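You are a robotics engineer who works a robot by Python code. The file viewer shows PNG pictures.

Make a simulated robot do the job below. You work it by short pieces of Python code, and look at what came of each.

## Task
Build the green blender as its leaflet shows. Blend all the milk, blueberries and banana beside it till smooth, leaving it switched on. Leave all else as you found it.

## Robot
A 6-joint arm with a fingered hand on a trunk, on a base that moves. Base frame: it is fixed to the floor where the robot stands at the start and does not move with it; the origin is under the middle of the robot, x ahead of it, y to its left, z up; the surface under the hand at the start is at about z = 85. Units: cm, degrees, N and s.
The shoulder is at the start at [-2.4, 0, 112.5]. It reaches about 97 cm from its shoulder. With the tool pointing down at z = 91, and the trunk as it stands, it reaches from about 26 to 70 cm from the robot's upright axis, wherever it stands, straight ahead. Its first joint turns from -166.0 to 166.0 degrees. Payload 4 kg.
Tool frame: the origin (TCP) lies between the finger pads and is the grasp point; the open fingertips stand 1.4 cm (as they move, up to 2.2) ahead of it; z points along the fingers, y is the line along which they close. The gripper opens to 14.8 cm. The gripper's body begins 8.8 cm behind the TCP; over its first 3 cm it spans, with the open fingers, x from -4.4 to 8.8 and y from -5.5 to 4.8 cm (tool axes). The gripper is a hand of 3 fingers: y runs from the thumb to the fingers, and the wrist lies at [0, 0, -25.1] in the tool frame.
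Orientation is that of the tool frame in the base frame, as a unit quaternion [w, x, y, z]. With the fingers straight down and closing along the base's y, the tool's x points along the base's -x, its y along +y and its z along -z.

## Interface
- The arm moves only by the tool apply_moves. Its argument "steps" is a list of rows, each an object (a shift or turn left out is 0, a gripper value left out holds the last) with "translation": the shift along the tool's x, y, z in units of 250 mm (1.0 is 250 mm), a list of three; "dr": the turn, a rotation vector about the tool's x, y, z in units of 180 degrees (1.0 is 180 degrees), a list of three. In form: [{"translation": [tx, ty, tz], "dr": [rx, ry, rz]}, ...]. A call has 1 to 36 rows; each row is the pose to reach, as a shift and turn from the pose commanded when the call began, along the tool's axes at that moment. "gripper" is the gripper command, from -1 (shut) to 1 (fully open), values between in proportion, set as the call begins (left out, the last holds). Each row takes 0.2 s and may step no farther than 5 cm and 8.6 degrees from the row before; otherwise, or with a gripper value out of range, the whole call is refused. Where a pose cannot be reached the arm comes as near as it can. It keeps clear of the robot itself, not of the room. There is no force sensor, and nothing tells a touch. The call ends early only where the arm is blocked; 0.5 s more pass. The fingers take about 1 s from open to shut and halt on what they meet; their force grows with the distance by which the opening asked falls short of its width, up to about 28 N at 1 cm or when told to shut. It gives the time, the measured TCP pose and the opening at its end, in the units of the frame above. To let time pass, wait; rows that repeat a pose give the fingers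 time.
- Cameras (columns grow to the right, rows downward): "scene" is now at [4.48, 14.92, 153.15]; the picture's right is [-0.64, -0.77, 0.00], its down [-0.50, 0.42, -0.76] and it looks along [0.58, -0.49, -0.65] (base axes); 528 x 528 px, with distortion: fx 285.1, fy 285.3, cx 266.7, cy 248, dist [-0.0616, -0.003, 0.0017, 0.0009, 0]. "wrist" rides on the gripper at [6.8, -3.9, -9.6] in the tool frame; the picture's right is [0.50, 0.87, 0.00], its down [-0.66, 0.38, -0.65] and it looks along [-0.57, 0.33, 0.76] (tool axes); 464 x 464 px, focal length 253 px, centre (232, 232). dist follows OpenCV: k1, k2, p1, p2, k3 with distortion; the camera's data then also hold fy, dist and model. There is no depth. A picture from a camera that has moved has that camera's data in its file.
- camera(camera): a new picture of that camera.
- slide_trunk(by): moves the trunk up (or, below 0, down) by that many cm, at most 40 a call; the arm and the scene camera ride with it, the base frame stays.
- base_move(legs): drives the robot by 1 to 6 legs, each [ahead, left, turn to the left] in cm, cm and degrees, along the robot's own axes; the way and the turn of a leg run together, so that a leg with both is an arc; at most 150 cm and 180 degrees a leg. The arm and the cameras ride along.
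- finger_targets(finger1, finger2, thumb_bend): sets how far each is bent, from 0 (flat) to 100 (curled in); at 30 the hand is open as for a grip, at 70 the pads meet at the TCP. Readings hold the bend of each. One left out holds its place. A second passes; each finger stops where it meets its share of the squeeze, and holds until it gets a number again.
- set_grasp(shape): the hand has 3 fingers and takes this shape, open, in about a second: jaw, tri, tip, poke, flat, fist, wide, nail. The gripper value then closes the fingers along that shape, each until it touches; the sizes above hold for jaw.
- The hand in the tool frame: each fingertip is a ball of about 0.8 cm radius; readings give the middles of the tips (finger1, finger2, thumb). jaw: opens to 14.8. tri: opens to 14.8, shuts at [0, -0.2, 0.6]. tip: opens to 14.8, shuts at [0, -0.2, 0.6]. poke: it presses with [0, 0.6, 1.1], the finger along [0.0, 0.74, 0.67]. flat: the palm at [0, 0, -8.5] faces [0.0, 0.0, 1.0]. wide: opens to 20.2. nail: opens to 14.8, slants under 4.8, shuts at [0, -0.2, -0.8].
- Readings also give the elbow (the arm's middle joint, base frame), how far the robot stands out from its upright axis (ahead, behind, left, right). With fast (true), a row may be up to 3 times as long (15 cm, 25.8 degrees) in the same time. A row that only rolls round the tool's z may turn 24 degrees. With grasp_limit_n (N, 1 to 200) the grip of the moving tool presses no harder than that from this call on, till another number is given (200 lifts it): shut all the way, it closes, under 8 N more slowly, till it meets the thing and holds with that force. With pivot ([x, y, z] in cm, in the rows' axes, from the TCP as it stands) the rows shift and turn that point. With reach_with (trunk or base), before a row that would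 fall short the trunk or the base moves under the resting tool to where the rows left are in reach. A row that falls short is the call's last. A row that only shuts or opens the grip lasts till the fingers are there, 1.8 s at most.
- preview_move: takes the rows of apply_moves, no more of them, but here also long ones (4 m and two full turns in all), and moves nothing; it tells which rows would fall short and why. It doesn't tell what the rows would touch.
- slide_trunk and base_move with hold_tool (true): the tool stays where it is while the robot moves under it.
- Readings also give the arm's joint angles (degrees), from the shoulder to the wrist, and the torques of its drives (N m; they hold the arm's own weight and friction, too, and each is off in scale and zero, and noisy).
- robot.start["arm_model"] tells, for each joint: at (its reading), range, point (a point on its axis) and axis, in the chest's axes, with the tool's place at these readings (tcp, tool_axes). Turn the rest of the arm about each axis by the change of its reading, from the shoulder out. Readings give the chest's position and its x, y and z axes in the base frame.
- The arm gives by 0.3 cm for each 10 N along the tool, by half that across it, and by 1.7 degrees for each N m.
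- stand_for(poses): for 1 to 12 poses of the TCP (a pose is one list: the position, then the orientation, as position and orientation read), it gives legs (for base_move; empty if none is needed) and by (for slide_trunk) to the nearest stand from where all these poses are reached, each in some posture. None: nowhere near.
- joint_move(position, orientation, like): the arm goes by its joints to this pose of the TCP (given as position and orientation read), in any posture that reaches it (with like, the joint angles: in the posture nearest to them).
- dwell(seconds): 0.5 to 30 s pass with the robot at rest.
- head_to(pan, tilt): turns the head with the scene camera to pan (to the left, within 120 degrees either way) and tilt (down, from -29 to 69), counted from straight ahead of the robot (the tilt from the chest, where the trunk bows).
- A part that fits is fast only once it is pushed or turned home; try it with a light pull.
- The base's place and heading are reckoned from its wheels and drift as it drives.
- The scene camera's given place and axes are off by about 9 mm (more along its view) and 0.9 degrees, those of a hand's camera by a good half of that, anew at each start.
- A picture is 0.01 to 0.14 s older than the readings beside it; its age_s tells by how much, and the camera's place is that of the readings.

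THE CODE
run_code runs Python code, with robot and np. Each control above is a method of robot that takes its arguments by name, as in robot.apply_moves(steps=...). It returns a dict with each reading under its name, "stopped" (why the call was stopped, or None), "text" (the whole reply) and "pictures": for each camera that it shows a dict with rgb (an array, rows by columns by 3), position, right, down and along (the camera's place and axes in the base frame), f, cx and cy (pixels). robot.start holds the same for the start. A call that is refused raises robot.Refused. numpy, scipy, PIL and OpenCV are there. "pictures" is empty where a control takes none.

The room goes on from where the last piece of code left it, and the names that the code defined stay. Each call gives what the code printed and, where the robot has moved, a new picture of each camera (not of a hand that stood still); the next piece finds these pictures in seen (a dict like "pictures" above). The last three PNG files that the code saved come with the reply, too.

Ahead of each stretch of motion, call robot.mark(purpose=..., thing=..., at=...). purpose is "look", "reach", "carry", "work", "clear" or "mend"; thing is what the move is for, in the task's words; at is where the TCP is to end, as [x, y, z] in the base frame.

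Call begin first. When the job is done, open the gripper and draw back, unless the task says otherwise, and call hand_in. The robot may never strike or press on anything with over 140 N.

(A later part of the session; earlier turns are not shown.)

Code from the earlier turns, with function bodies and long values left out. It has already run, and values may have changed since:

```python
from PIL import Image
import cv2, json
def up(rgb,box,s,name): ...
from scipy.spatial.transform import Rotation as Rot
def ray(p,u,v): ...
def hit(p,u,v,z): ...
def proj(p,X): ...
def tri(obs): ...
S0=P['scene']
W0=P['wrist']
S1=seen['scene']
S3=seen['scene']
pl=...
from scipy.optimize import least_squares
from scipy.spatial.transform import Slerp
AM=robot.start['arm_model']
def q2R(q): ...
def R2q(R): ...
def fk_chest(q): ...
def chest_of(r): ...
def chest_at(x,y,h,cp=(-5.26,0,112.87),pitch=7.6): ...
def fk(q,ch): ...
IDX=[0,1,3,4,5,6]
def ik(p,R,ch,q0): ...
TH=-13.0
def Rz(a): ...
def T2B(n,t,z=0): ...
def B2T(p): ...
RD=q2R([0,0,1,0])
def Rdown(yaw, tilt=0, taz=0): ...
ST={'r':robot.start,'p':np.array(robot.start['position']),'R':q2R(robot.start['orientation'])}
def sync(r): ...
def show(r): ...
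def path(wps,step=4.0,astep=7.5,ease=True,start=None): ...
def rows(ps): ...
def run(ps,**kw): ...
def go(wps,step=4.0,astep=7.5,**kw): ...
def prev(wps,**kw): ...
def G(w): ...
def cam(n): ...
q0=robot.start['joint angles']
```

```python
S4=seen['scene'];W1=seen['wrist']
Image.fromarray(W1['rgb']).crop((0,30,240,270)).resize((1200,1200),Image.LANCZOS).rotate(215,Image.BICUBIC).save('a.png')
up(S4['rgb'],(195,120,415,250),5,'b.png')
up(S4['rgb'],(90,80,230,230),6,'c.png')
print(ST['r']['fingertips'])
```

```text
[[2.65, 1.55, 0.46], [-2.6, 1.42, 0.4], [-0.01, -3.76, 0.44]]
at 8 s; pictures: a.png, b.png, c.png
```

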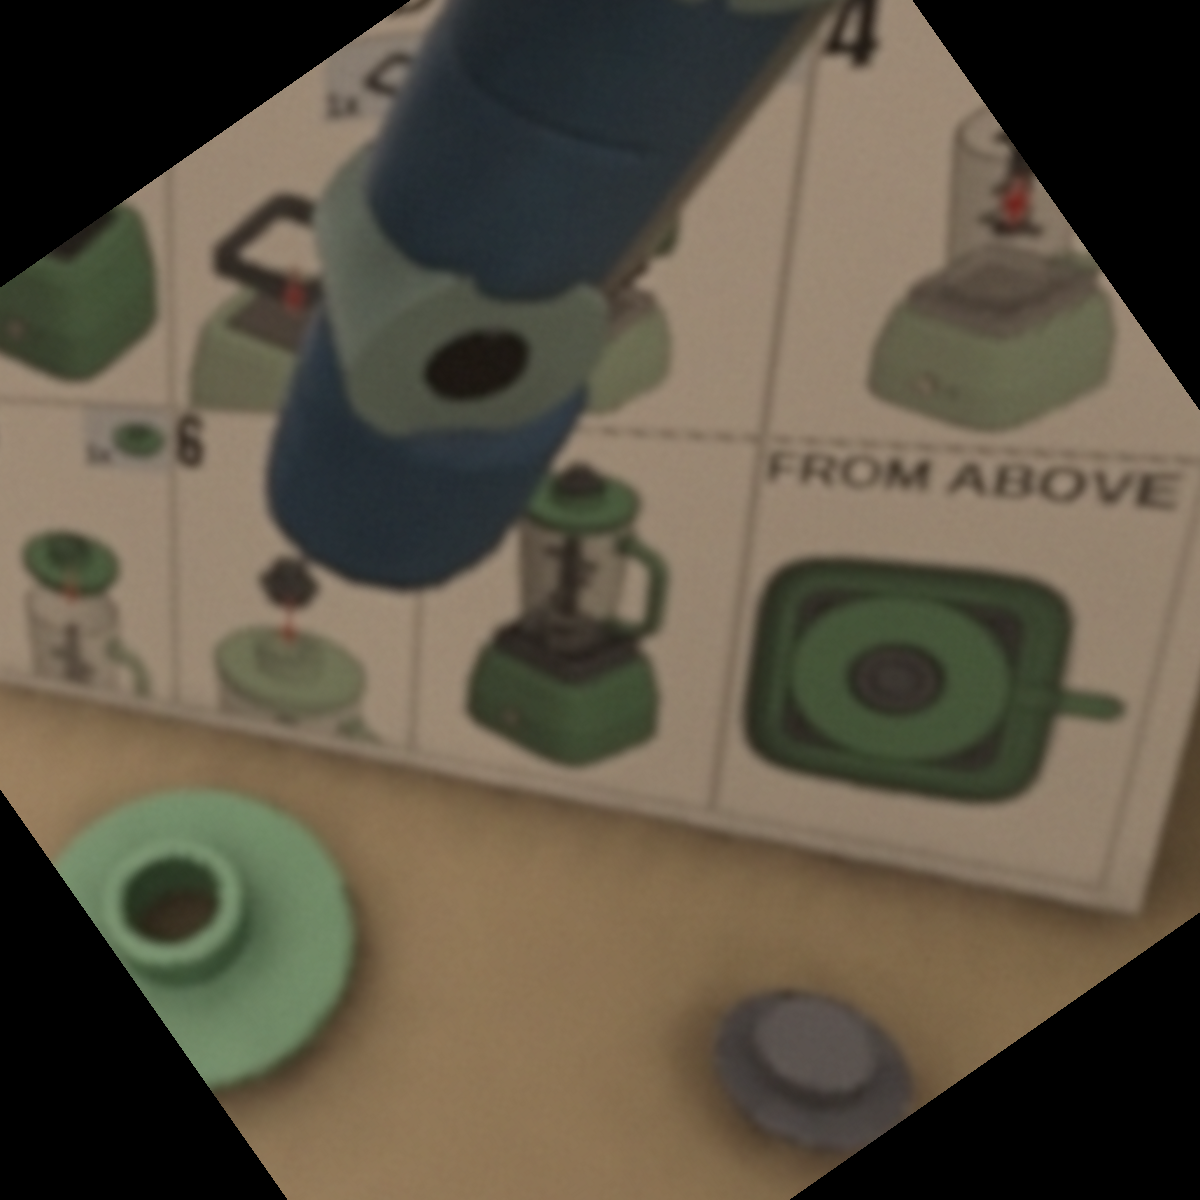

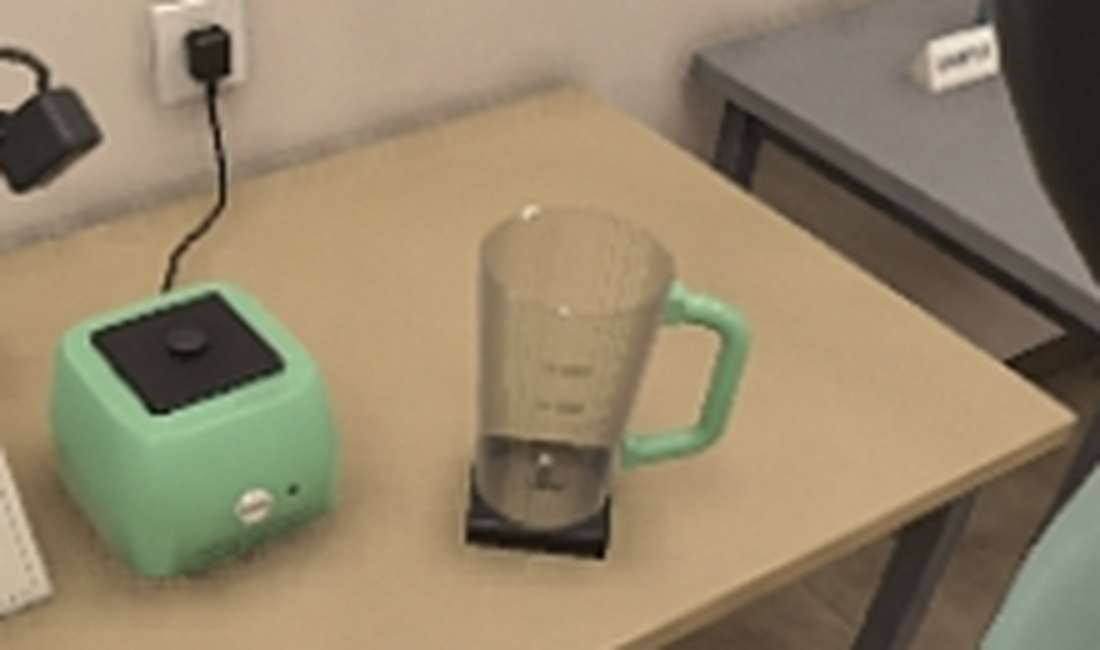

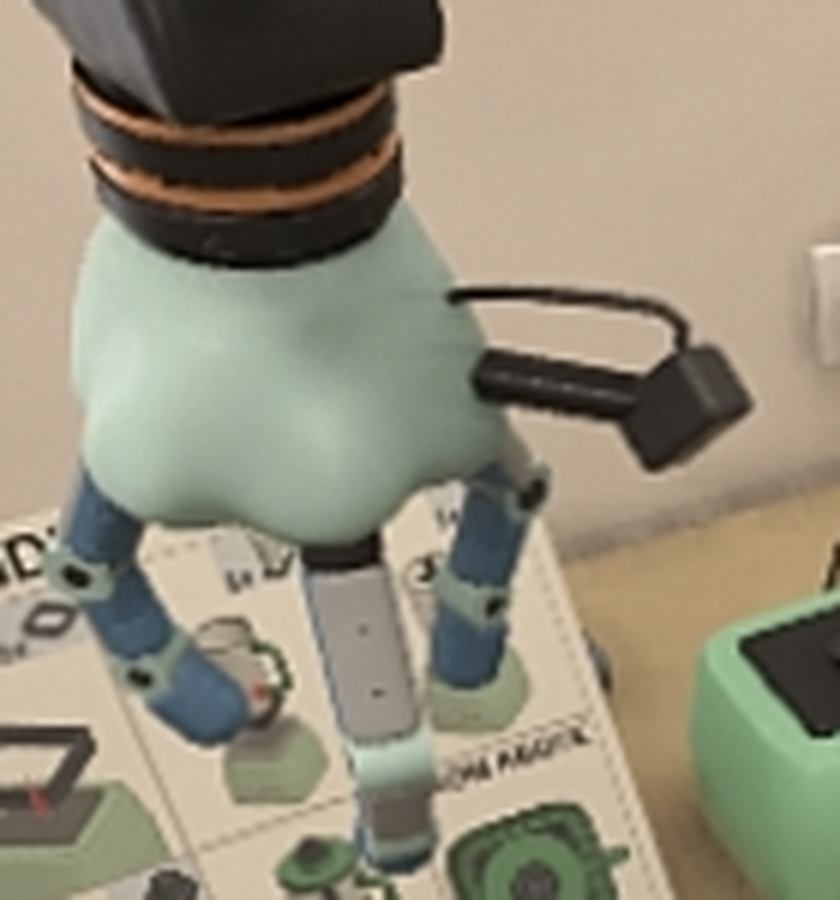

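```python
def base_to(n,t,h=TH,**kw):
    x,y,h0=ST['r']['robot x, y, heading']; b=T2B(n,t); dh=(h-h0+180)%360-180
    d=Rz(-h0-dh/2).apply([b[0]-x,b[1]-y,0]); a=np.radians(dh)/2
    if abs(a)>1e-4: d=d*a/np.sin(a)
    r=robot.base_move(legs=[[float(d[0]),float(d[1]),float(dh)]],**kw); sync(r); show(r)
    print('  base T',B2T([*r['robot x, y, heading'][:2],0]).round(1), r['stands out']); return r
robot.mark(purpose='reach',thing='blender frame (gasket)',at=[92,-27.5,87])
r=base_to(23,-20)
r=robot.head_to(pan=-12,tilt=48)
```

```text
t 10.5 pos [58.99, -31.37, 122.85] T [ 64.53 -17.3  122.85] q [0.087, 0.005, 0.996, 0.0] w 6.03 bend [54.0, 54.0, 54.0] stop None
  J [-3.0, -5.2, 0.0, 97.6, 1.4, 70.1, -100.3] tq [-1.64, -9.42, -0.22, -7.91, -0.07, -0.3, 0.14] base [17.92, -24.68, -13.5] trunk [-27.5, 4.2]
  base T [ 23. -20.   0.] [47.1, 27.8, 35.7, 26.0]
at 12 s; pictures: scene, wrist
```

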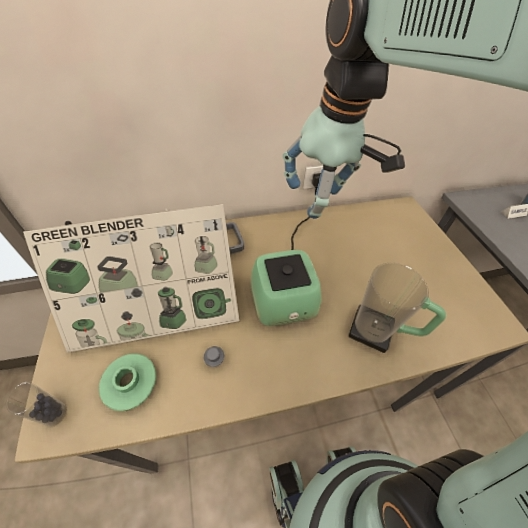

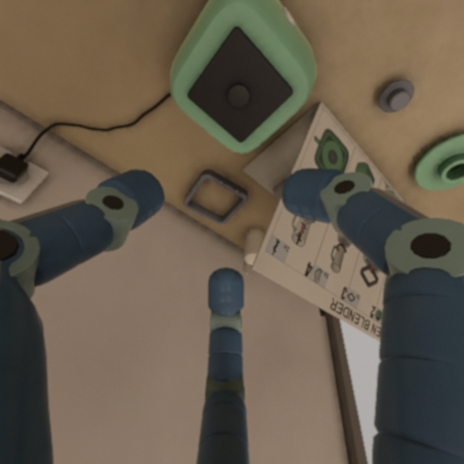

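```python
S5=seen['scene'];W2=seen['wrist']
up(W2['rgb'],(170,140,310,280),7,'a.png')
up(W2['rgb'],(160,0,330,170),6,'b.png')
up(S5['rgb'],(10,190,330,360),4,'c.png')
```

```text
at 12 s; pictures: a.png, b.png, c.png
```

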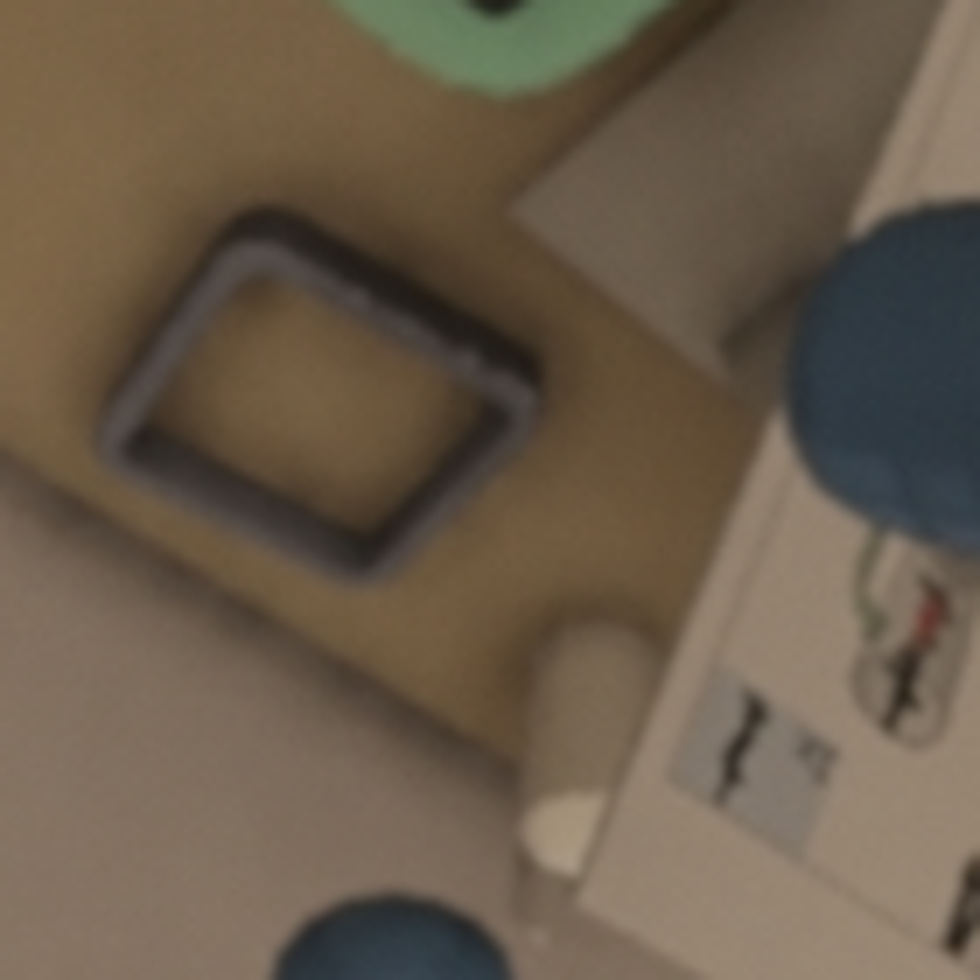

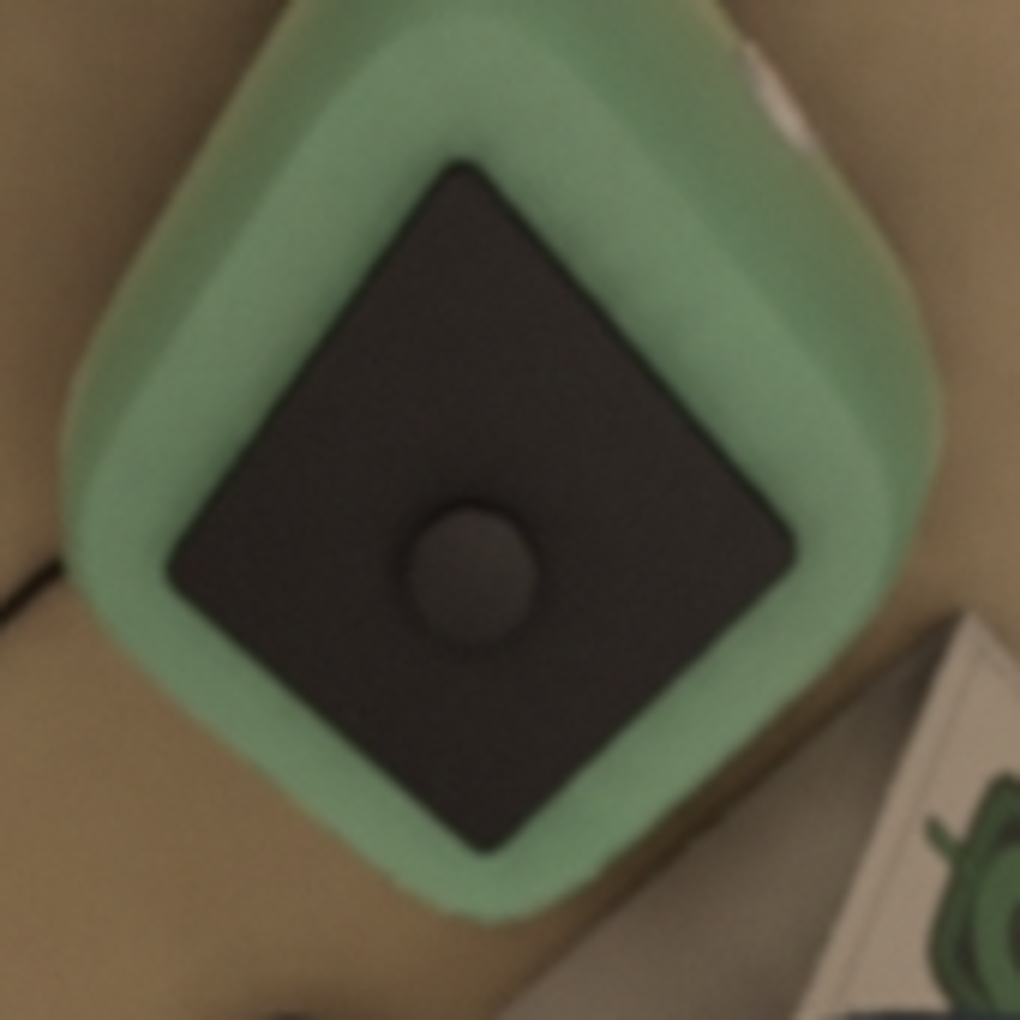

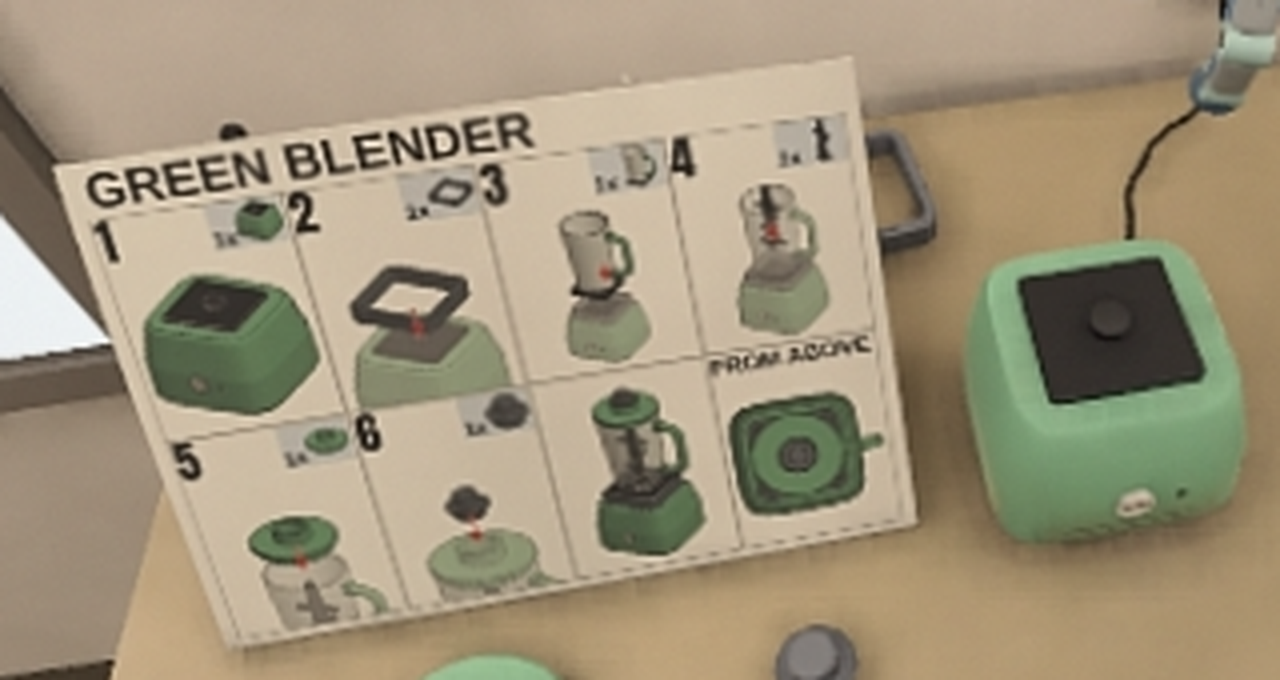

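```python
def z(box,s,X,Y): return (box[0]+X/s,box[1]+Y/s)
c2=dict(FR=(237,25),FL=(293.7,91.7),BL=(240.8,143.3),BR=(186.7,95.3),C=(238.8,96.2))
c0=dict(FR=(90,214.4),FL=(155.6,250),BL=(123.6,283),BR=(62.4,255),C=(106.6,257))
c5=dict(FR=z((10,190),4,1207,377),FL=z((10,190),4,1050,405),BL=z((10,190),4,1017,272),BR=z((10,190),4,1162,254),C=z((10,190),4,1109,316))
for k in c2:
    X,e=tri([(W0,*c0[k]),(W2,*c2[k])]); X2,e2=tri([(S5,*c5[k]),(W2,*c2[k])])
    print(k,X,e,X2,e2,hit(W2,*c2[k],96))
f2=dict(NR=z((170,140),7,250,225),NL=z((170,140),7,548,395),FL=z((170,140),7,368,595),FR=z((170,140),7,90,445))
for k in f2: print(k,hit(W2,*f2[k],87),B2T(hit(W2,*f2[k],87)))
print('foot',B2T(hit(W2,*z((170,140),7,510,212),85)),B2T(hit(W2,*z((160,0),6,968,610),85)),B2T(tri([(W2,*z((170,140),7,578,905)),(S5,*z((10,190),4,851,56))])[0]))
print('milk',B2T(hit(W2,*z((170,140),7,595,660),85)))
print('edge',B2T(hit(W2,*z((170,140),7,0,450),85)),B2T(hit(W2,*z((170,140),7,510,770),85)),B2T(hit(W2,0,100,85)))
o,d=ray(S5,68,222); print([B2T(o+d*(zz-o[2])/d[2]) for zz in (100,103,106)])
print(B2T(hit(S5,17,460,85)),B2T(hit(S5,527,343,85)),B2T(hit(S5,410,196,85)))
```

```text
FR [ 57.07 -34.43  98.2 ] [0.08, 0.08] [ 58.05 -34.1   95.58] [0.6, 0.6] [ 57.47 -34.45  96.  ]
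FL [ 59.13 -25.41  98.07] [0.04, 0.04] [ 60.13 -24.52  95.92] [0.5, 0.5] [ 59.65 -24.83  96.  ]
BL [ 68.12 -27.42  98.47] [0.07, 0.07] [ 69.71 -26.79  96.39] [0.47, 0.47] [ 69.41 -26.9   96.  ]
BR [ 66.09 -36.42  98.5 ] [0.09, 0.09] [ 67.94 -36.45  95.35] [0.4, 0.4] [ 67.23 -36.59  96.  ]
C [ 62.59 -30.93  99.15] [0.07, 0.07] [ 63.99 -30.41  96.58] [0.49, 0.49] [ 63.74 -30.57  96.  ]
NR [ 83.98 -27.67  87.  ] [88.05 -8.07 87.  ]
NL [ 84.77 -16.49  87.  ] [86.31  3.01 87.  ]
FL [ 96.9  -16.88  87.  ] [98.21  5.35 87.  ]
FR [ 95.54 -28.57  87.  ] [99.51 -6.34 87.  ]
foot [83.15 -1.94 85.  ] [63.45 -2.31 85.  ] [ 78.89  -1.89 111.97]
milk [96.21 15.41 85.  ]
edge [104.13  -7.78  85.  ] [104.12  18.3   85.  ] [104.67 -45.19  85.  ]
[array([ 95.98,  41.09, 100.  ]), array([ 92.09,  38.66, 103.  ]), array([ 88.2 ,  36.24, 106.  ])]
[42.24 48.16 85.  ] [ 41.53 -72.01  85.  ] [102.42 -73.79  85.  ]
at 12 s; pictures: none, as the robot has not moved
```

```python
def Rt(yaw,fwd=0,left=0):
    return Rdown(yaw,np.hypot(fwd,left),yaw+np.degrees(np.arctan2(left,fwd)))
RF=Rt(-4,9,6)
prev([((84,-29,102),RF),((89.8,-27.6,87),RF)])
robot.mark(purpose='reach',thing='blender frame (gasket)',at=[89.8,-27.6,87])
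r=go([((72,-31,114),Rt(-2,10,3)),((85,-29,102),RF)],step=4,gripper=G(5))
```

```text
every row is in reach
fingertips at the last pose, as now bent (base frame): [[87.0, -25.5, 86.2], [93.3, -26.0, 87.2], [89.8, -31.5, 86.1]]
t 14.1 pos [85.18, -29.14, 102.03] T [ 89.55  -9.23 102.03] q [0.077, 0.033, 0.995, 0.051] w 4.95 bend [57.0, 57.0, 56.0] stop None
  J [-7.2, 44.9, 0.0, 53.4, 5.9, 65.8, -94.6] tq [-1.94, -23.1, -0.11, -7.3, 0.27, -0.19, 0.05] base [17.95, -24.72, -13.5] trunk [-27.5, 4.2]
  err [ 0.18 -0.14  0.03] rot [0.17 0.35 0.23]
at 14 s; pictures: scene, wrist
```

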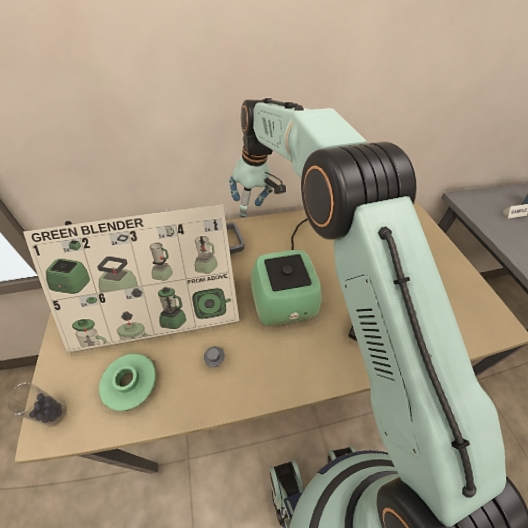

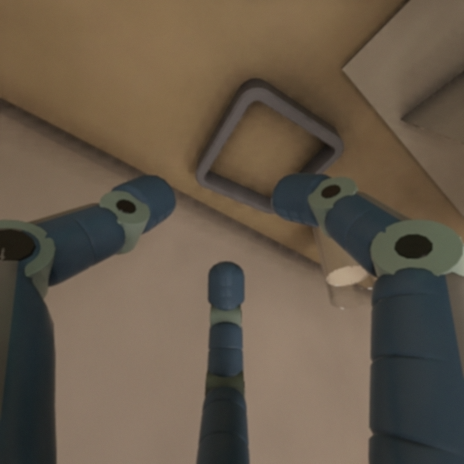

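```python
S6=seen['scene'];W3=seen['wrist']
def upb(rgb,box,s,name,gain=1.0,gamma=1.0,pts=None,lines=None):
    a=np.clip(255*(gain*rgb/255.)**gamma,0,255).astype(np.uint8)
    im=Image.fromarray(a).crop(box); im=np.array(im.resize((int(im.width*s),int(im.height*s)),Image.BICUBIC))
    for L in (lines or []):
        q=((np.array(L)-box[:2])*s*16).astype(np.int32); cv2.polylines(im,[q],False,(255,0,0),1,cv2.LINE_AA,4)
    for p in (pts if pts is not None else []):
        cv2.circle(im,tuple(int(v) for v in (np.array(p)-box[:2])*s),3,(0,255,255),-1)
    Image.fromarray(im).save(name)
upb(W3['rgb'],(185,65,355,235),6,'a.png',1.6)
upb(W3['rgb'],(300,200,464,330),6,'b.png',1.5)
upb(S6['rgb'],(190,90,330,270),6,'c.png')
```

```text
at 14 s; pictures: a.png, b.png, c.png
```

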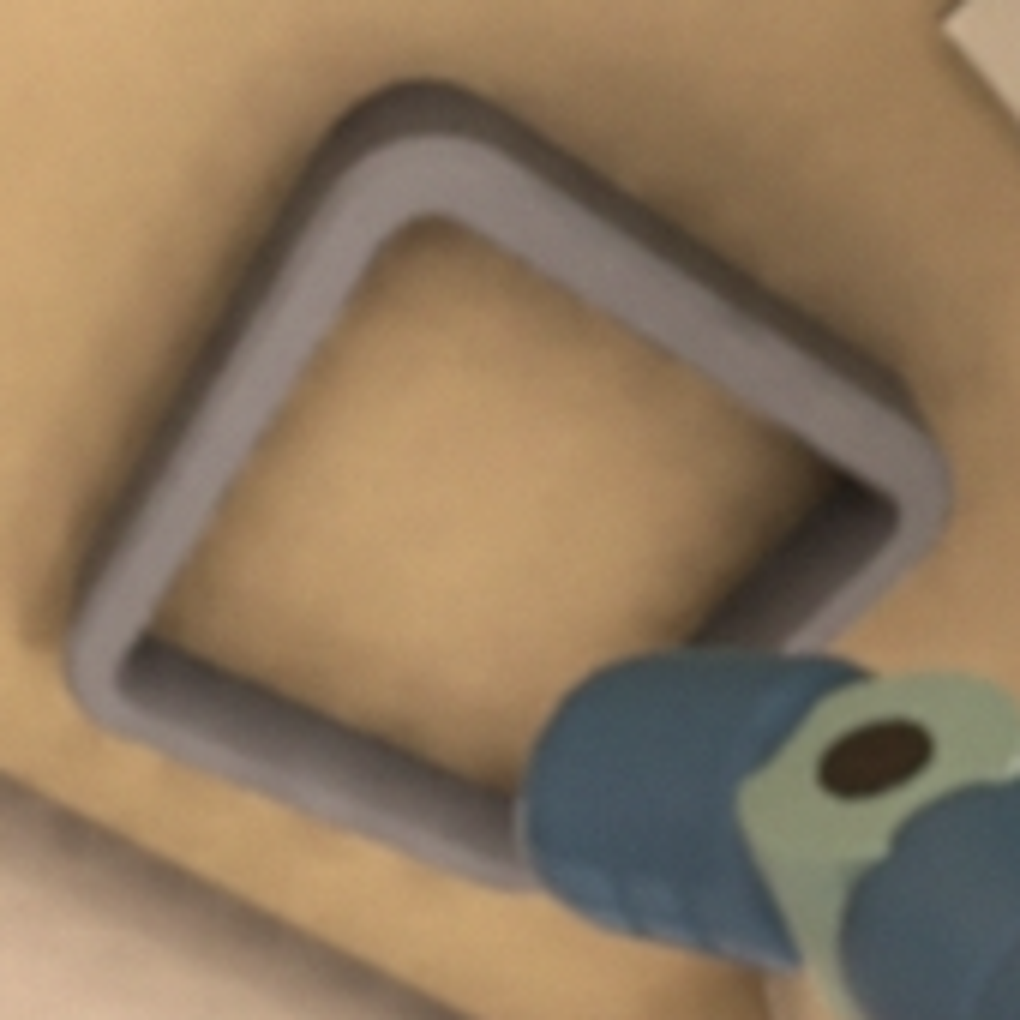

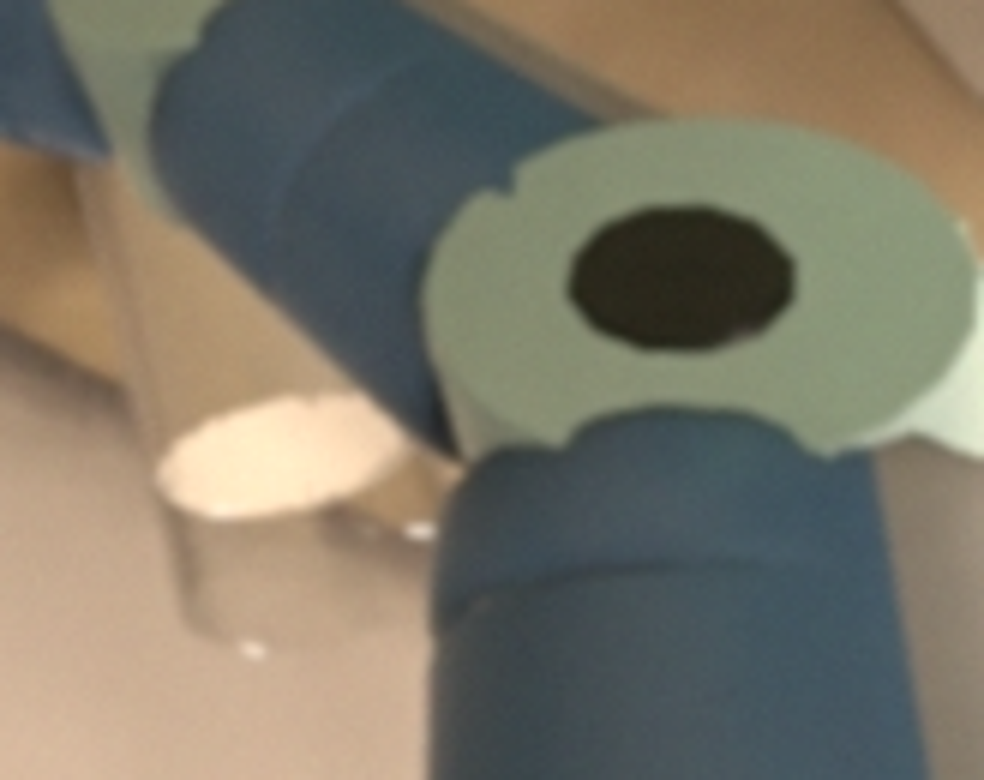

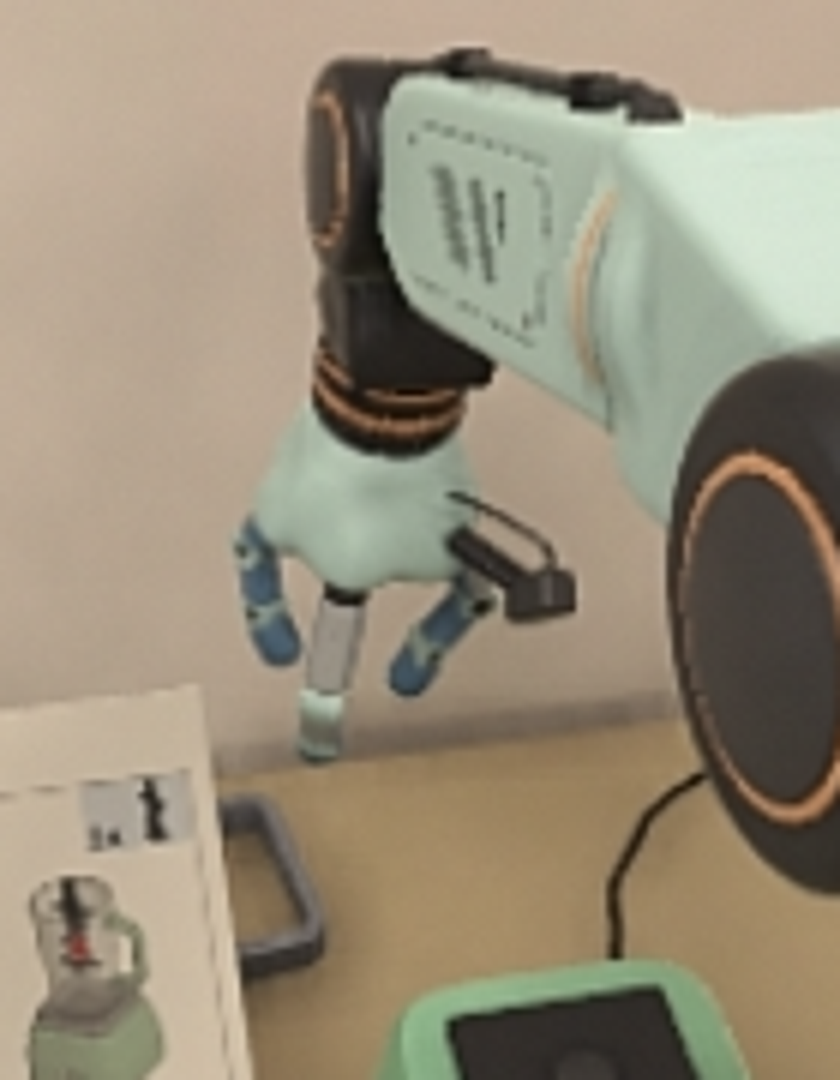

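```python
print('foot',tri([(W2,242.9,170.3),(W3,342,69.2)]))
def edge_res(p,uv,c,yaw,half,zz,side):
    X=hit(p,*uv,zz)-np.array([c[0],c[1],0]); l=Rz(-yaw).apply(X)
    return {'N':-l[0],'F':l[0],'R':-l[1],'L':l[1]}[side]-half
B3=((185,65),6);B2=((170,140),7)
E=[]
def add(p,B,kind,side,pts,w=1):
    for q in pts:E.append((p,z(B[0],B[1],*q),kind,side,w))
add(W3,B3,'ti','R',[(375,258),(265,430),(150,615)]);add(W3,B3,'ti','N',[(480,232),(660,348),(850,472)]);add(W3,B3,'ti','L',[(885,555),(790,640)])
add(W3,B3,'to','R',[(325,200),(200,410),(90,610)]);add(W3,B3,'to','N',[(520,165),(700,290),(890,415)]);add(W3,B3,'to','L',[(915,565),(830,640)]);add(W3,B3,'to','F',[(160,750),(300,810),(460,875)])
add(W3,B3,'bo','R',[(320,145),(200,350),(95,560)]);add(W3,B3,'bo','N',[(500,110),(700,245),(880,365)]);add(W3,B3,'bi','F',[(160,640),(300,700),(490,790)]);add(W3,B3,'bi','L',[(820,500),(700,630)])
add(W2,B2,'bo','N',[(310,222),(420,290),(510,345)],.6);add(W2,B2,'to','F',[(150,490),(250,540),(330,575)],.6);add(W2,B2,'to','L',[(420,555),(510,460)],.6);add(W2,B2,'bo','R',[(215,245),(125,375)],.6)
def f(x):
    cx,cy,yaw,a,b,zt,zb=x
    return [w*edge_res(p,uv,(cx,cy),yaw,a if k[1]=='o' else b,zt if k[0]=='t' else zb,s) for p,uv,k,s,w in E]
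s=least_squares(f,[90,-22,-4,5.8,4.8,87,85]);print(s.x,np.std(s.fun))
s=least_squares(lambda x:f([*x,85]),[90,-22,-4,5.8,4.8,87]);print(s.x,np.std(s.fun))
print('milk top',tri([(W3,347,276),(W2,*z(*B2,575,832))]))
```

```text
foot (array([ 79.84, -21.05,  86.01]), [0.14, 0.14])
[ 89.57 -22.76  -4.05   5.9    5.01  88.24  86.26] 0.09381651315729488
[ 90.26 -22.25  -4.19   6.16   5.28  87.16] 0.13900603998673852
milk top (array([95.24, -8.38, 95.13]), [0.05, 0.05])
at 14 s; pictures: none, as the robot has not moved
```

```python
def ball_outline(p,c,rad,n=40):
    d=c-p['position'];L=np.linalg.norm(d);d=d/L
    a=np.cross(d,[0.3,0.5,0.8]);a/=np.linalg.norm(a);b=np.cross(d,a)
    cc=c-d*rad*rad/L;rr=rad*np.sqrt(1-(rad/L)**2)
    return proj(p,[cc+rr*(np.cos(t)*a+np.sin(t)*b) for t in np.linspace(0,2*np.pi,n)])
def tips(r): return np.array(r['position'])+q2R(r['orientation']).apply(r['fingertips'])
r3=ST['r']
upb(W3['rgb'],(100,150,350,330),4.5,'a.png',1.7,lines=[ball_outline(W3,c,0.8) for c in tips(r3)])
upb(W0['rgb'],(0,90,464,360),2.6,'b.png',1.7,lines=[ball_outline(W0,c,0.8) for c in tips(robot.start)])
upb(S6['rgb'],(220,160,300,230),12,'c.png',lines=[ball_outline(S6,c,0.8) for c in tips(r3)])
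print(r3['fingertips'], q2R(r3['orientation']).inv().apply(W3['position']-r3['position']))
```

```text
[[2.8, 1.7, 0.59], [-2.79, 1.78, 0.61], [0.0, -3.32, 0.61]] [ 6.8  -3.93 -9.63]
at 14 s; pictures: a.png, b.png, c.png
```

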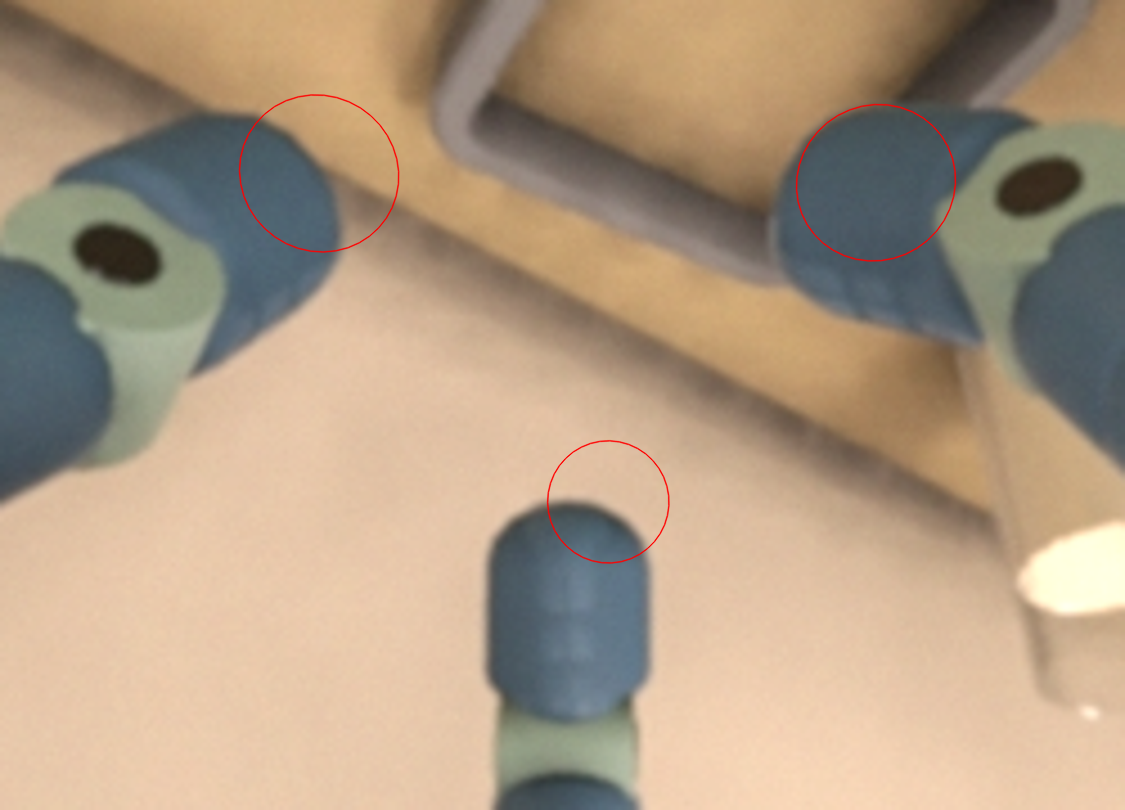

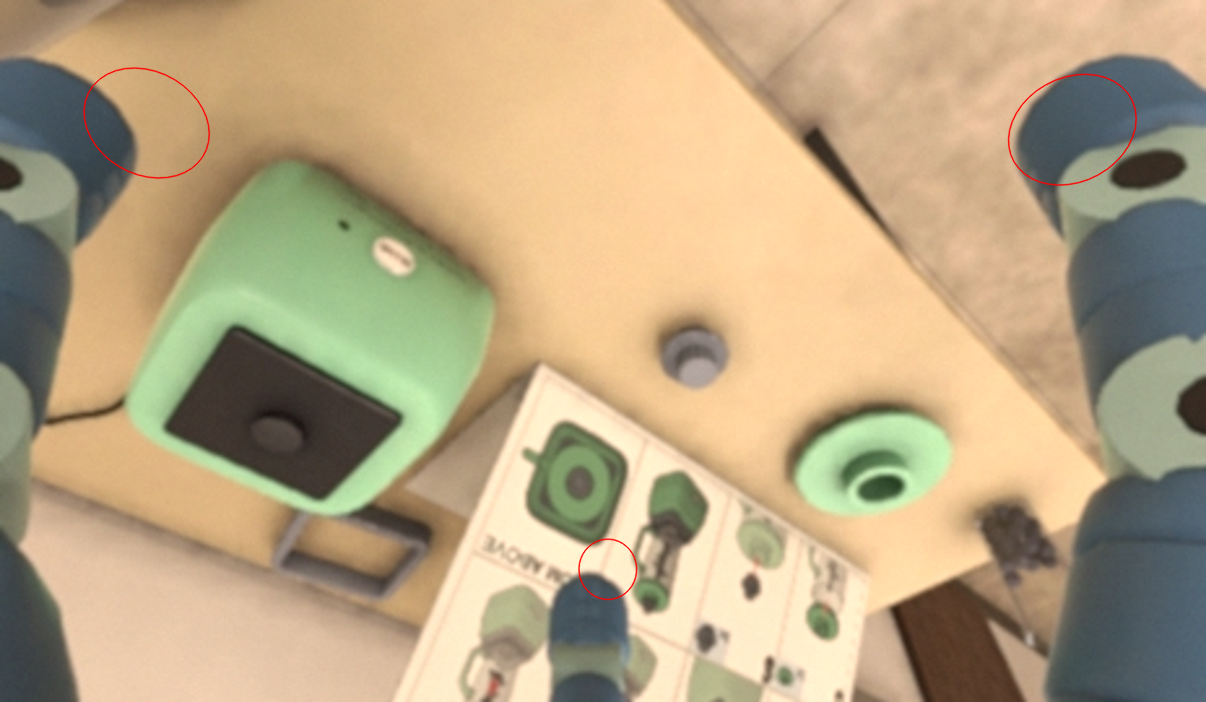

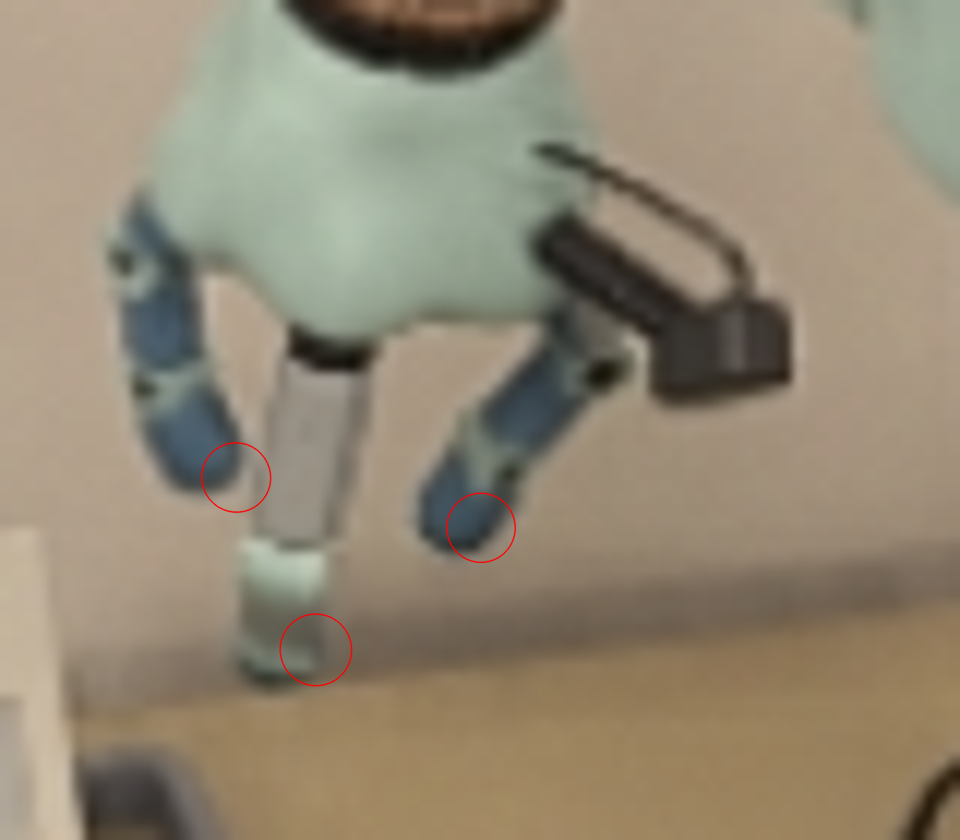

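```python
def fixw(p,x):
    A=np.stack([p['right'],p['down'],p['along']],1)
    q=dict(p); q['position']=np.array(p['position'])+A@x[:3]
    A2=A@Rot.from_rotvec(np.radians(x[3:6])).as_matrix()
    q['right'],q['down'],q['along']=A2.T; return q
def tip_res(p,r,k,uv,x,lat):
    R=q2R(r['orientation']); c=tips(r)[k]
    ang=[30,150,-90][k]; la=R.apply([-np.sin(np.radians(ang)),np.cos(np.radians(ang)),0])
    M=np.eye(3)+(0.8/lat-1)*np.outer(la,la)
    o,d=ray(fixw(p,x),*uv); o=M@(o-c); d=M@d; d/=np.linalg.norm(d)
    return np.linalg.norm(np.cross(o,d))-0.8
TP=[]
for k,pts in {2:[(230,113),(275,125),(315,165),(338,210),(335,255),(310,290)],0:[(870,108),(820,125),(785,170),(773,230),(790,280),(830,312)],1:[(495,548),(520,515),(570,501),(620,518),(643,550)]}.items():
    for q in pts: TP.append((W3,r3,k,z((100,150),4.5,*q)))
for k,pts in {2:[(30,60),(80,76),(120,112),(134,150),(125,180)],0:[(1125,56),(1075,70),(1035,108),(1018,145),(1025,185)],1:[(553,600),(567,580),(590,573),(613,582),(625,600)]}.items():
    for q in pts: TP.append((W0,robot.start,k,z((0,90),2.6,*q)))
def ftip(x): return [tip_res(p,r,k,uv,x,x[6])/0.06 for p,r,k,uv in TP]
def fpri(x): return list(x[:3]/[.3,.3,.5])+list(x[3:6]/.35)
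s=least_squares(lambda x:ftip(x)+fpri(x),[0.3,-0.3,0.3,0,0,0,1.0]);print(s.x,np.std(s.fun)*.06); print(np.array(s.fun)*.06)
XW=s.x[:6]
def f(x):
    cx,cy,yaw,a,b,zt,zb=x
    return [w*edge_res(fixw(p,XW),uv,(cx,cy),yaw,a if k[1]=='o' else b,zt if k[0]=='t' else zb,s) for p,uv,k,s,w in E]
s=least_squares(f,[90,-22,-4,5.8,4.8,87,85]);print(s.x,np.std(s.fun))
print('foot',tri([(fixw(W2,XW),242.9,170.3),(fixw(W3,XW),342,69.2)]))
```

```text
[ 0.37 -0.51  1.12  0.42  0.35  0.33  1.  ] 0.0645221477281338
[ 0.05 -0.03 -0.07  0.03  0.09  0.08  0.16  0.04 -0.06 -0.05 -0.01 -0.01
 -0.02 -0.03 -0.05 -0.09 -0.1   0.04 -0.04 -0.02  0.04  0.03  0.13  0.03
 -0.01  0.05  0.08  0.    0.03  0.04 -0.03 -0.07  0.07 -0.1   0.13  0.07
  0.06  0.06]
[ 90.07 -21.69  -4.34   6.07   5.18  86.24  84.2 ] 0.13194068616612284
foot (array([ 79.93, -20.18,  84.34]), [0.01, 0.01])
at 14 s; pictures: none, as the robot has not moved
```

```python
def tip_res(p,r,k,uv,x,lat,rad=0.8):
    R=q2R(r['orientation']); c=tips(r)[k]
    ang=[30,150,-90][k]; la=R.apply([-np.sin(np.radians(ang)),np.cos(np.radians(ang)),0])
    M=np.eye(3)+(rad/lat-1)*np.outer(la,la)
    o,d=ray(fixw(p,x),*uv); o=M@(o-c); d=M@d; d/=np.linalg.norm(d)
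    return np.linalg.norm(np.cross(o,d))-rad
def fall(x):
    xw=x[:6];cx,cy,yaw,a,b,zt,zb=x[8:]
    e=[tip_res(p,r,k,uv,xw,x[6],x[7])/0.15 for p,r,k,uv in TP]+fpri(x)
    e+=[w*edge_res(fixw(p,xw),uv,(cx,cy),yaw,a if k[1]=='o' else b,zt if k[0]=='t' else zb,s)/0.2 for p,uv,k,s,w in E]
    return e+[(zb-85)/0.3]
s=least_squares(fall,[0.3,-0.3,0.3,0,0,0,1.0,.8,90,-22,-4,5.8,4.8,87,85]);print(s.x); XW=s.x[:6]; FR0=s.x[8:]
def fw(p): return fixw(p,XW)
c=np.array([FR0[0],FR0[1],0])+Rz(FR0[2]).apply([0,-(FR0[3]+FR0[4])/2,0]);print('bar',c)
for k in c2: print(k,hit(fw(W2),*c2[k],96))
```

```text
[  0.47  -0.58   1.11   0.04  -0.1    0.02   0.99   0.81  89.83 -22.15
  -4.19   5.9    5.02  87.07  85.06]
bar [ 89.43 -27.59   0.  ]
FR [ 57.47 -33.98  96.  ]
FL [ 59.58 -24.69  96.  ]
BL [ 69.01 -26.71  96.  ]
BR [ 66.89 -36.06  96.  ]
C [ 63.52 -30.24  96.  ]
at 14 s; pictures: none, as the robot has not moved
```

```python
RF=Rt(-4.2,9,6)
pg=np.array([89.43,-27.59,86.25])-RF.apply([0,-0.6,0.6])
print(pg)
r=go([(pg+[-0.3,-0.1,5],RF,4),(pg+[0,0,1.5],RF,2),(pg,RF,1)])
W4=r['pictures']['wrist']
upb(W4['rgb'],(0,0,464,464),2.2,'a.png',1.6)
print(tips(r))
```

```text
[ 89.37 -27.05  86.9 ]
t 15.9 pos [89.62, -27.17, 86.94] T [93.43 -6.31 86.94] q [0.084, 0.037, 0.995, 0.049] w 4.95 bend [57.0, 57.0, 56.0] stop None
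  J [-9.1, 64.0, 0.0, 40.2, 5.4, 59.1, -92.7] tq [-1.65, -25.75, -0.1, -7.31, 0.17, -0.27, 0.04] base [17.94, -24.72, -13.5] trunk [-27.5, 4.2]
  err [ 0.25 -0.12  0.04] rot [-0.05 -0.42 -0.08]
Traceback (most recent call last):
  File "code20", line 6, in <module>
    W4=r['pictures']['wrist']
       ~~~~~~~~~~~~~^^^^^^^^^
KeyError: 'wrist'
at 16 s; pictures: scene, wrist
```

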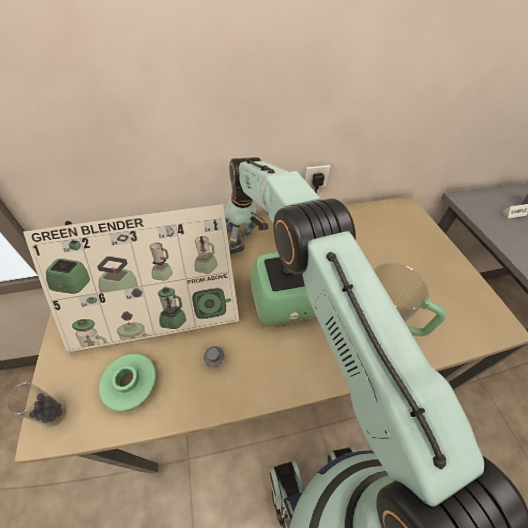

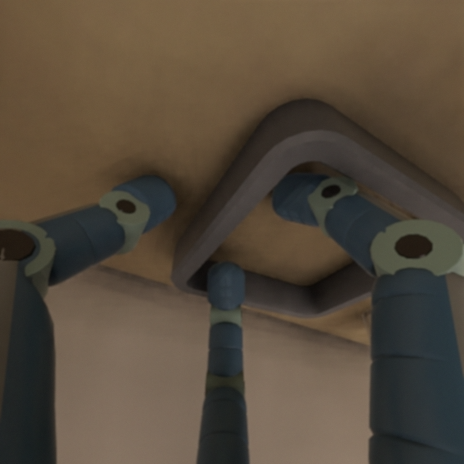

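```python
W4=seen['wrist'];r4=ST['r']
def sq(c,yaw,h,zz,R=None):
    P_=np.array([[-h,-h,0],[h,-h,0],[h,h,0],[-h,h,0],[-h,-h,0]])
    P_=np.vstack([np.linspace(P_[i],P_[i+1],8) for i in range(4)])
    return Rz(yaw).apply(P_)+[c[0],c[1],zz]
def frame_lines(p,F): return [proj(p,sq(F[:2],F[2],h,zz)) for h in F[3:5] for zz in F[5:7]]
upb(W4['rgb'],(100,70,464,360),3,'a.png',1.8,lines=frame_lines(fw(W4),FR0)+[ball_outline(fw(W4),c,.8) for c in tips(r4)])
print(tips(r4))
```

```text
[[ 87.08 -25.2   86.08]
 [ 92.58 -25.58  86.98]
 [ 89.51 -30.41  86.  ]]
at 16 s; pictures: a.png
```

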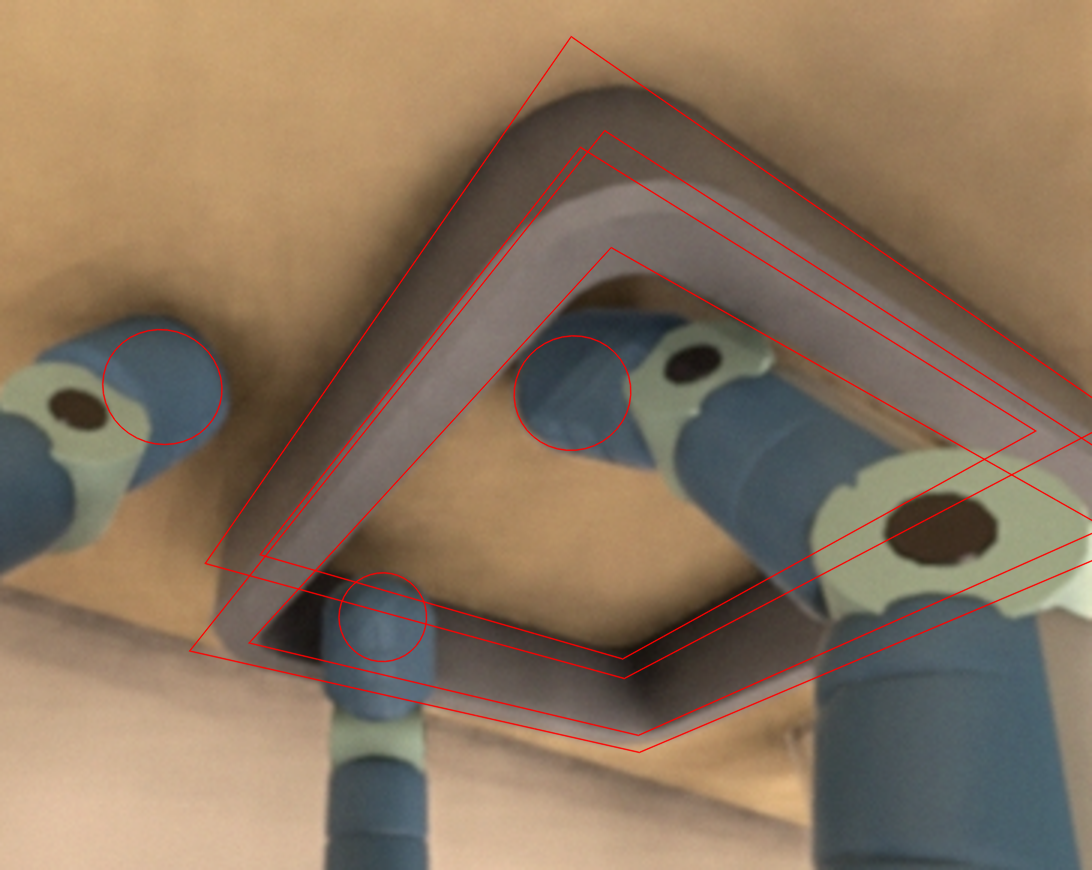

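```python
r=run([(pg+[0,0,-0.15],RF)]*5,gripper=-1,grasp_limit_n=20)
print(r['fingertips'])
W5=cam('wrist');r5=r
robot.mark(purpose='carry',thing='blender frame (gasket)',at=[63,-35.5,98])
r=go([(pg+[0,0,1.5],RF,1),(pg+[-1,-1.5,8],RF,3)])
print(r['fingertips'])
W6=cam('wrist');r6=r
upb(W5['rgb'],(100,70,464,360),3,'a.png',1.8,lines=frame_lines(fw(W5),FR0))
upb(W6['rgb'],(100,70,464,360),3,'b.png',1.8,lines=frame_lines(fw(W5),FR0))
```

```text
t 17.4 pos [89.53, -27.12, 86.88] T [93.34 -6.29 86.88] q [0.084, 0.037, 0.995, 0.049] w 1.29 bend [66.0, 66.0, 65.0] stop None
  J [-9.1, 64.1, 0.0, 40.2, 5.4, 59.0, -92.7] tq [-2.25, -25.33, 0.26, -7.06, 0.12, -0.23, 0.12] base [17.94, -24.73, -13.5] trunk [-27.5, 4.2]
  err [ 0.16 -0.07  0.13] rot [-0.05 -0.42 -0.08]
[[1.18, 0.69, 0.79], [-1.16, 0.81, 0.71], [-0.02, -1.82, 0.57]]
t 18.9 pos [88.53, -28.75, 95.01] T [92.73 -8.1  95.01] q [0.081, 0.037, 0.995, 0.049] w 1.31 bend [71.0, 71.0, 65.0] stop None
  J [-7.8, 56.1, 0.0, 42.8, 5.6, 64.8, -93.5] tq [-0.61, -25.66, -0.24, -8.08, 0.19, -0.1, -0.03] base [17.94, -24.73, -13.5] trunk [-27.5, 4.2]
  err [ 0.16 -0.2   0.11] rot [-0.04 -0.08 -0.07]
[[0.74, 0.37, 0.31], [-0.41, 0.51, 0.42], [-0.01, -1.68, 0.44]]
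at 19 s; pictures: scene, wrist, a.png, b.png
```

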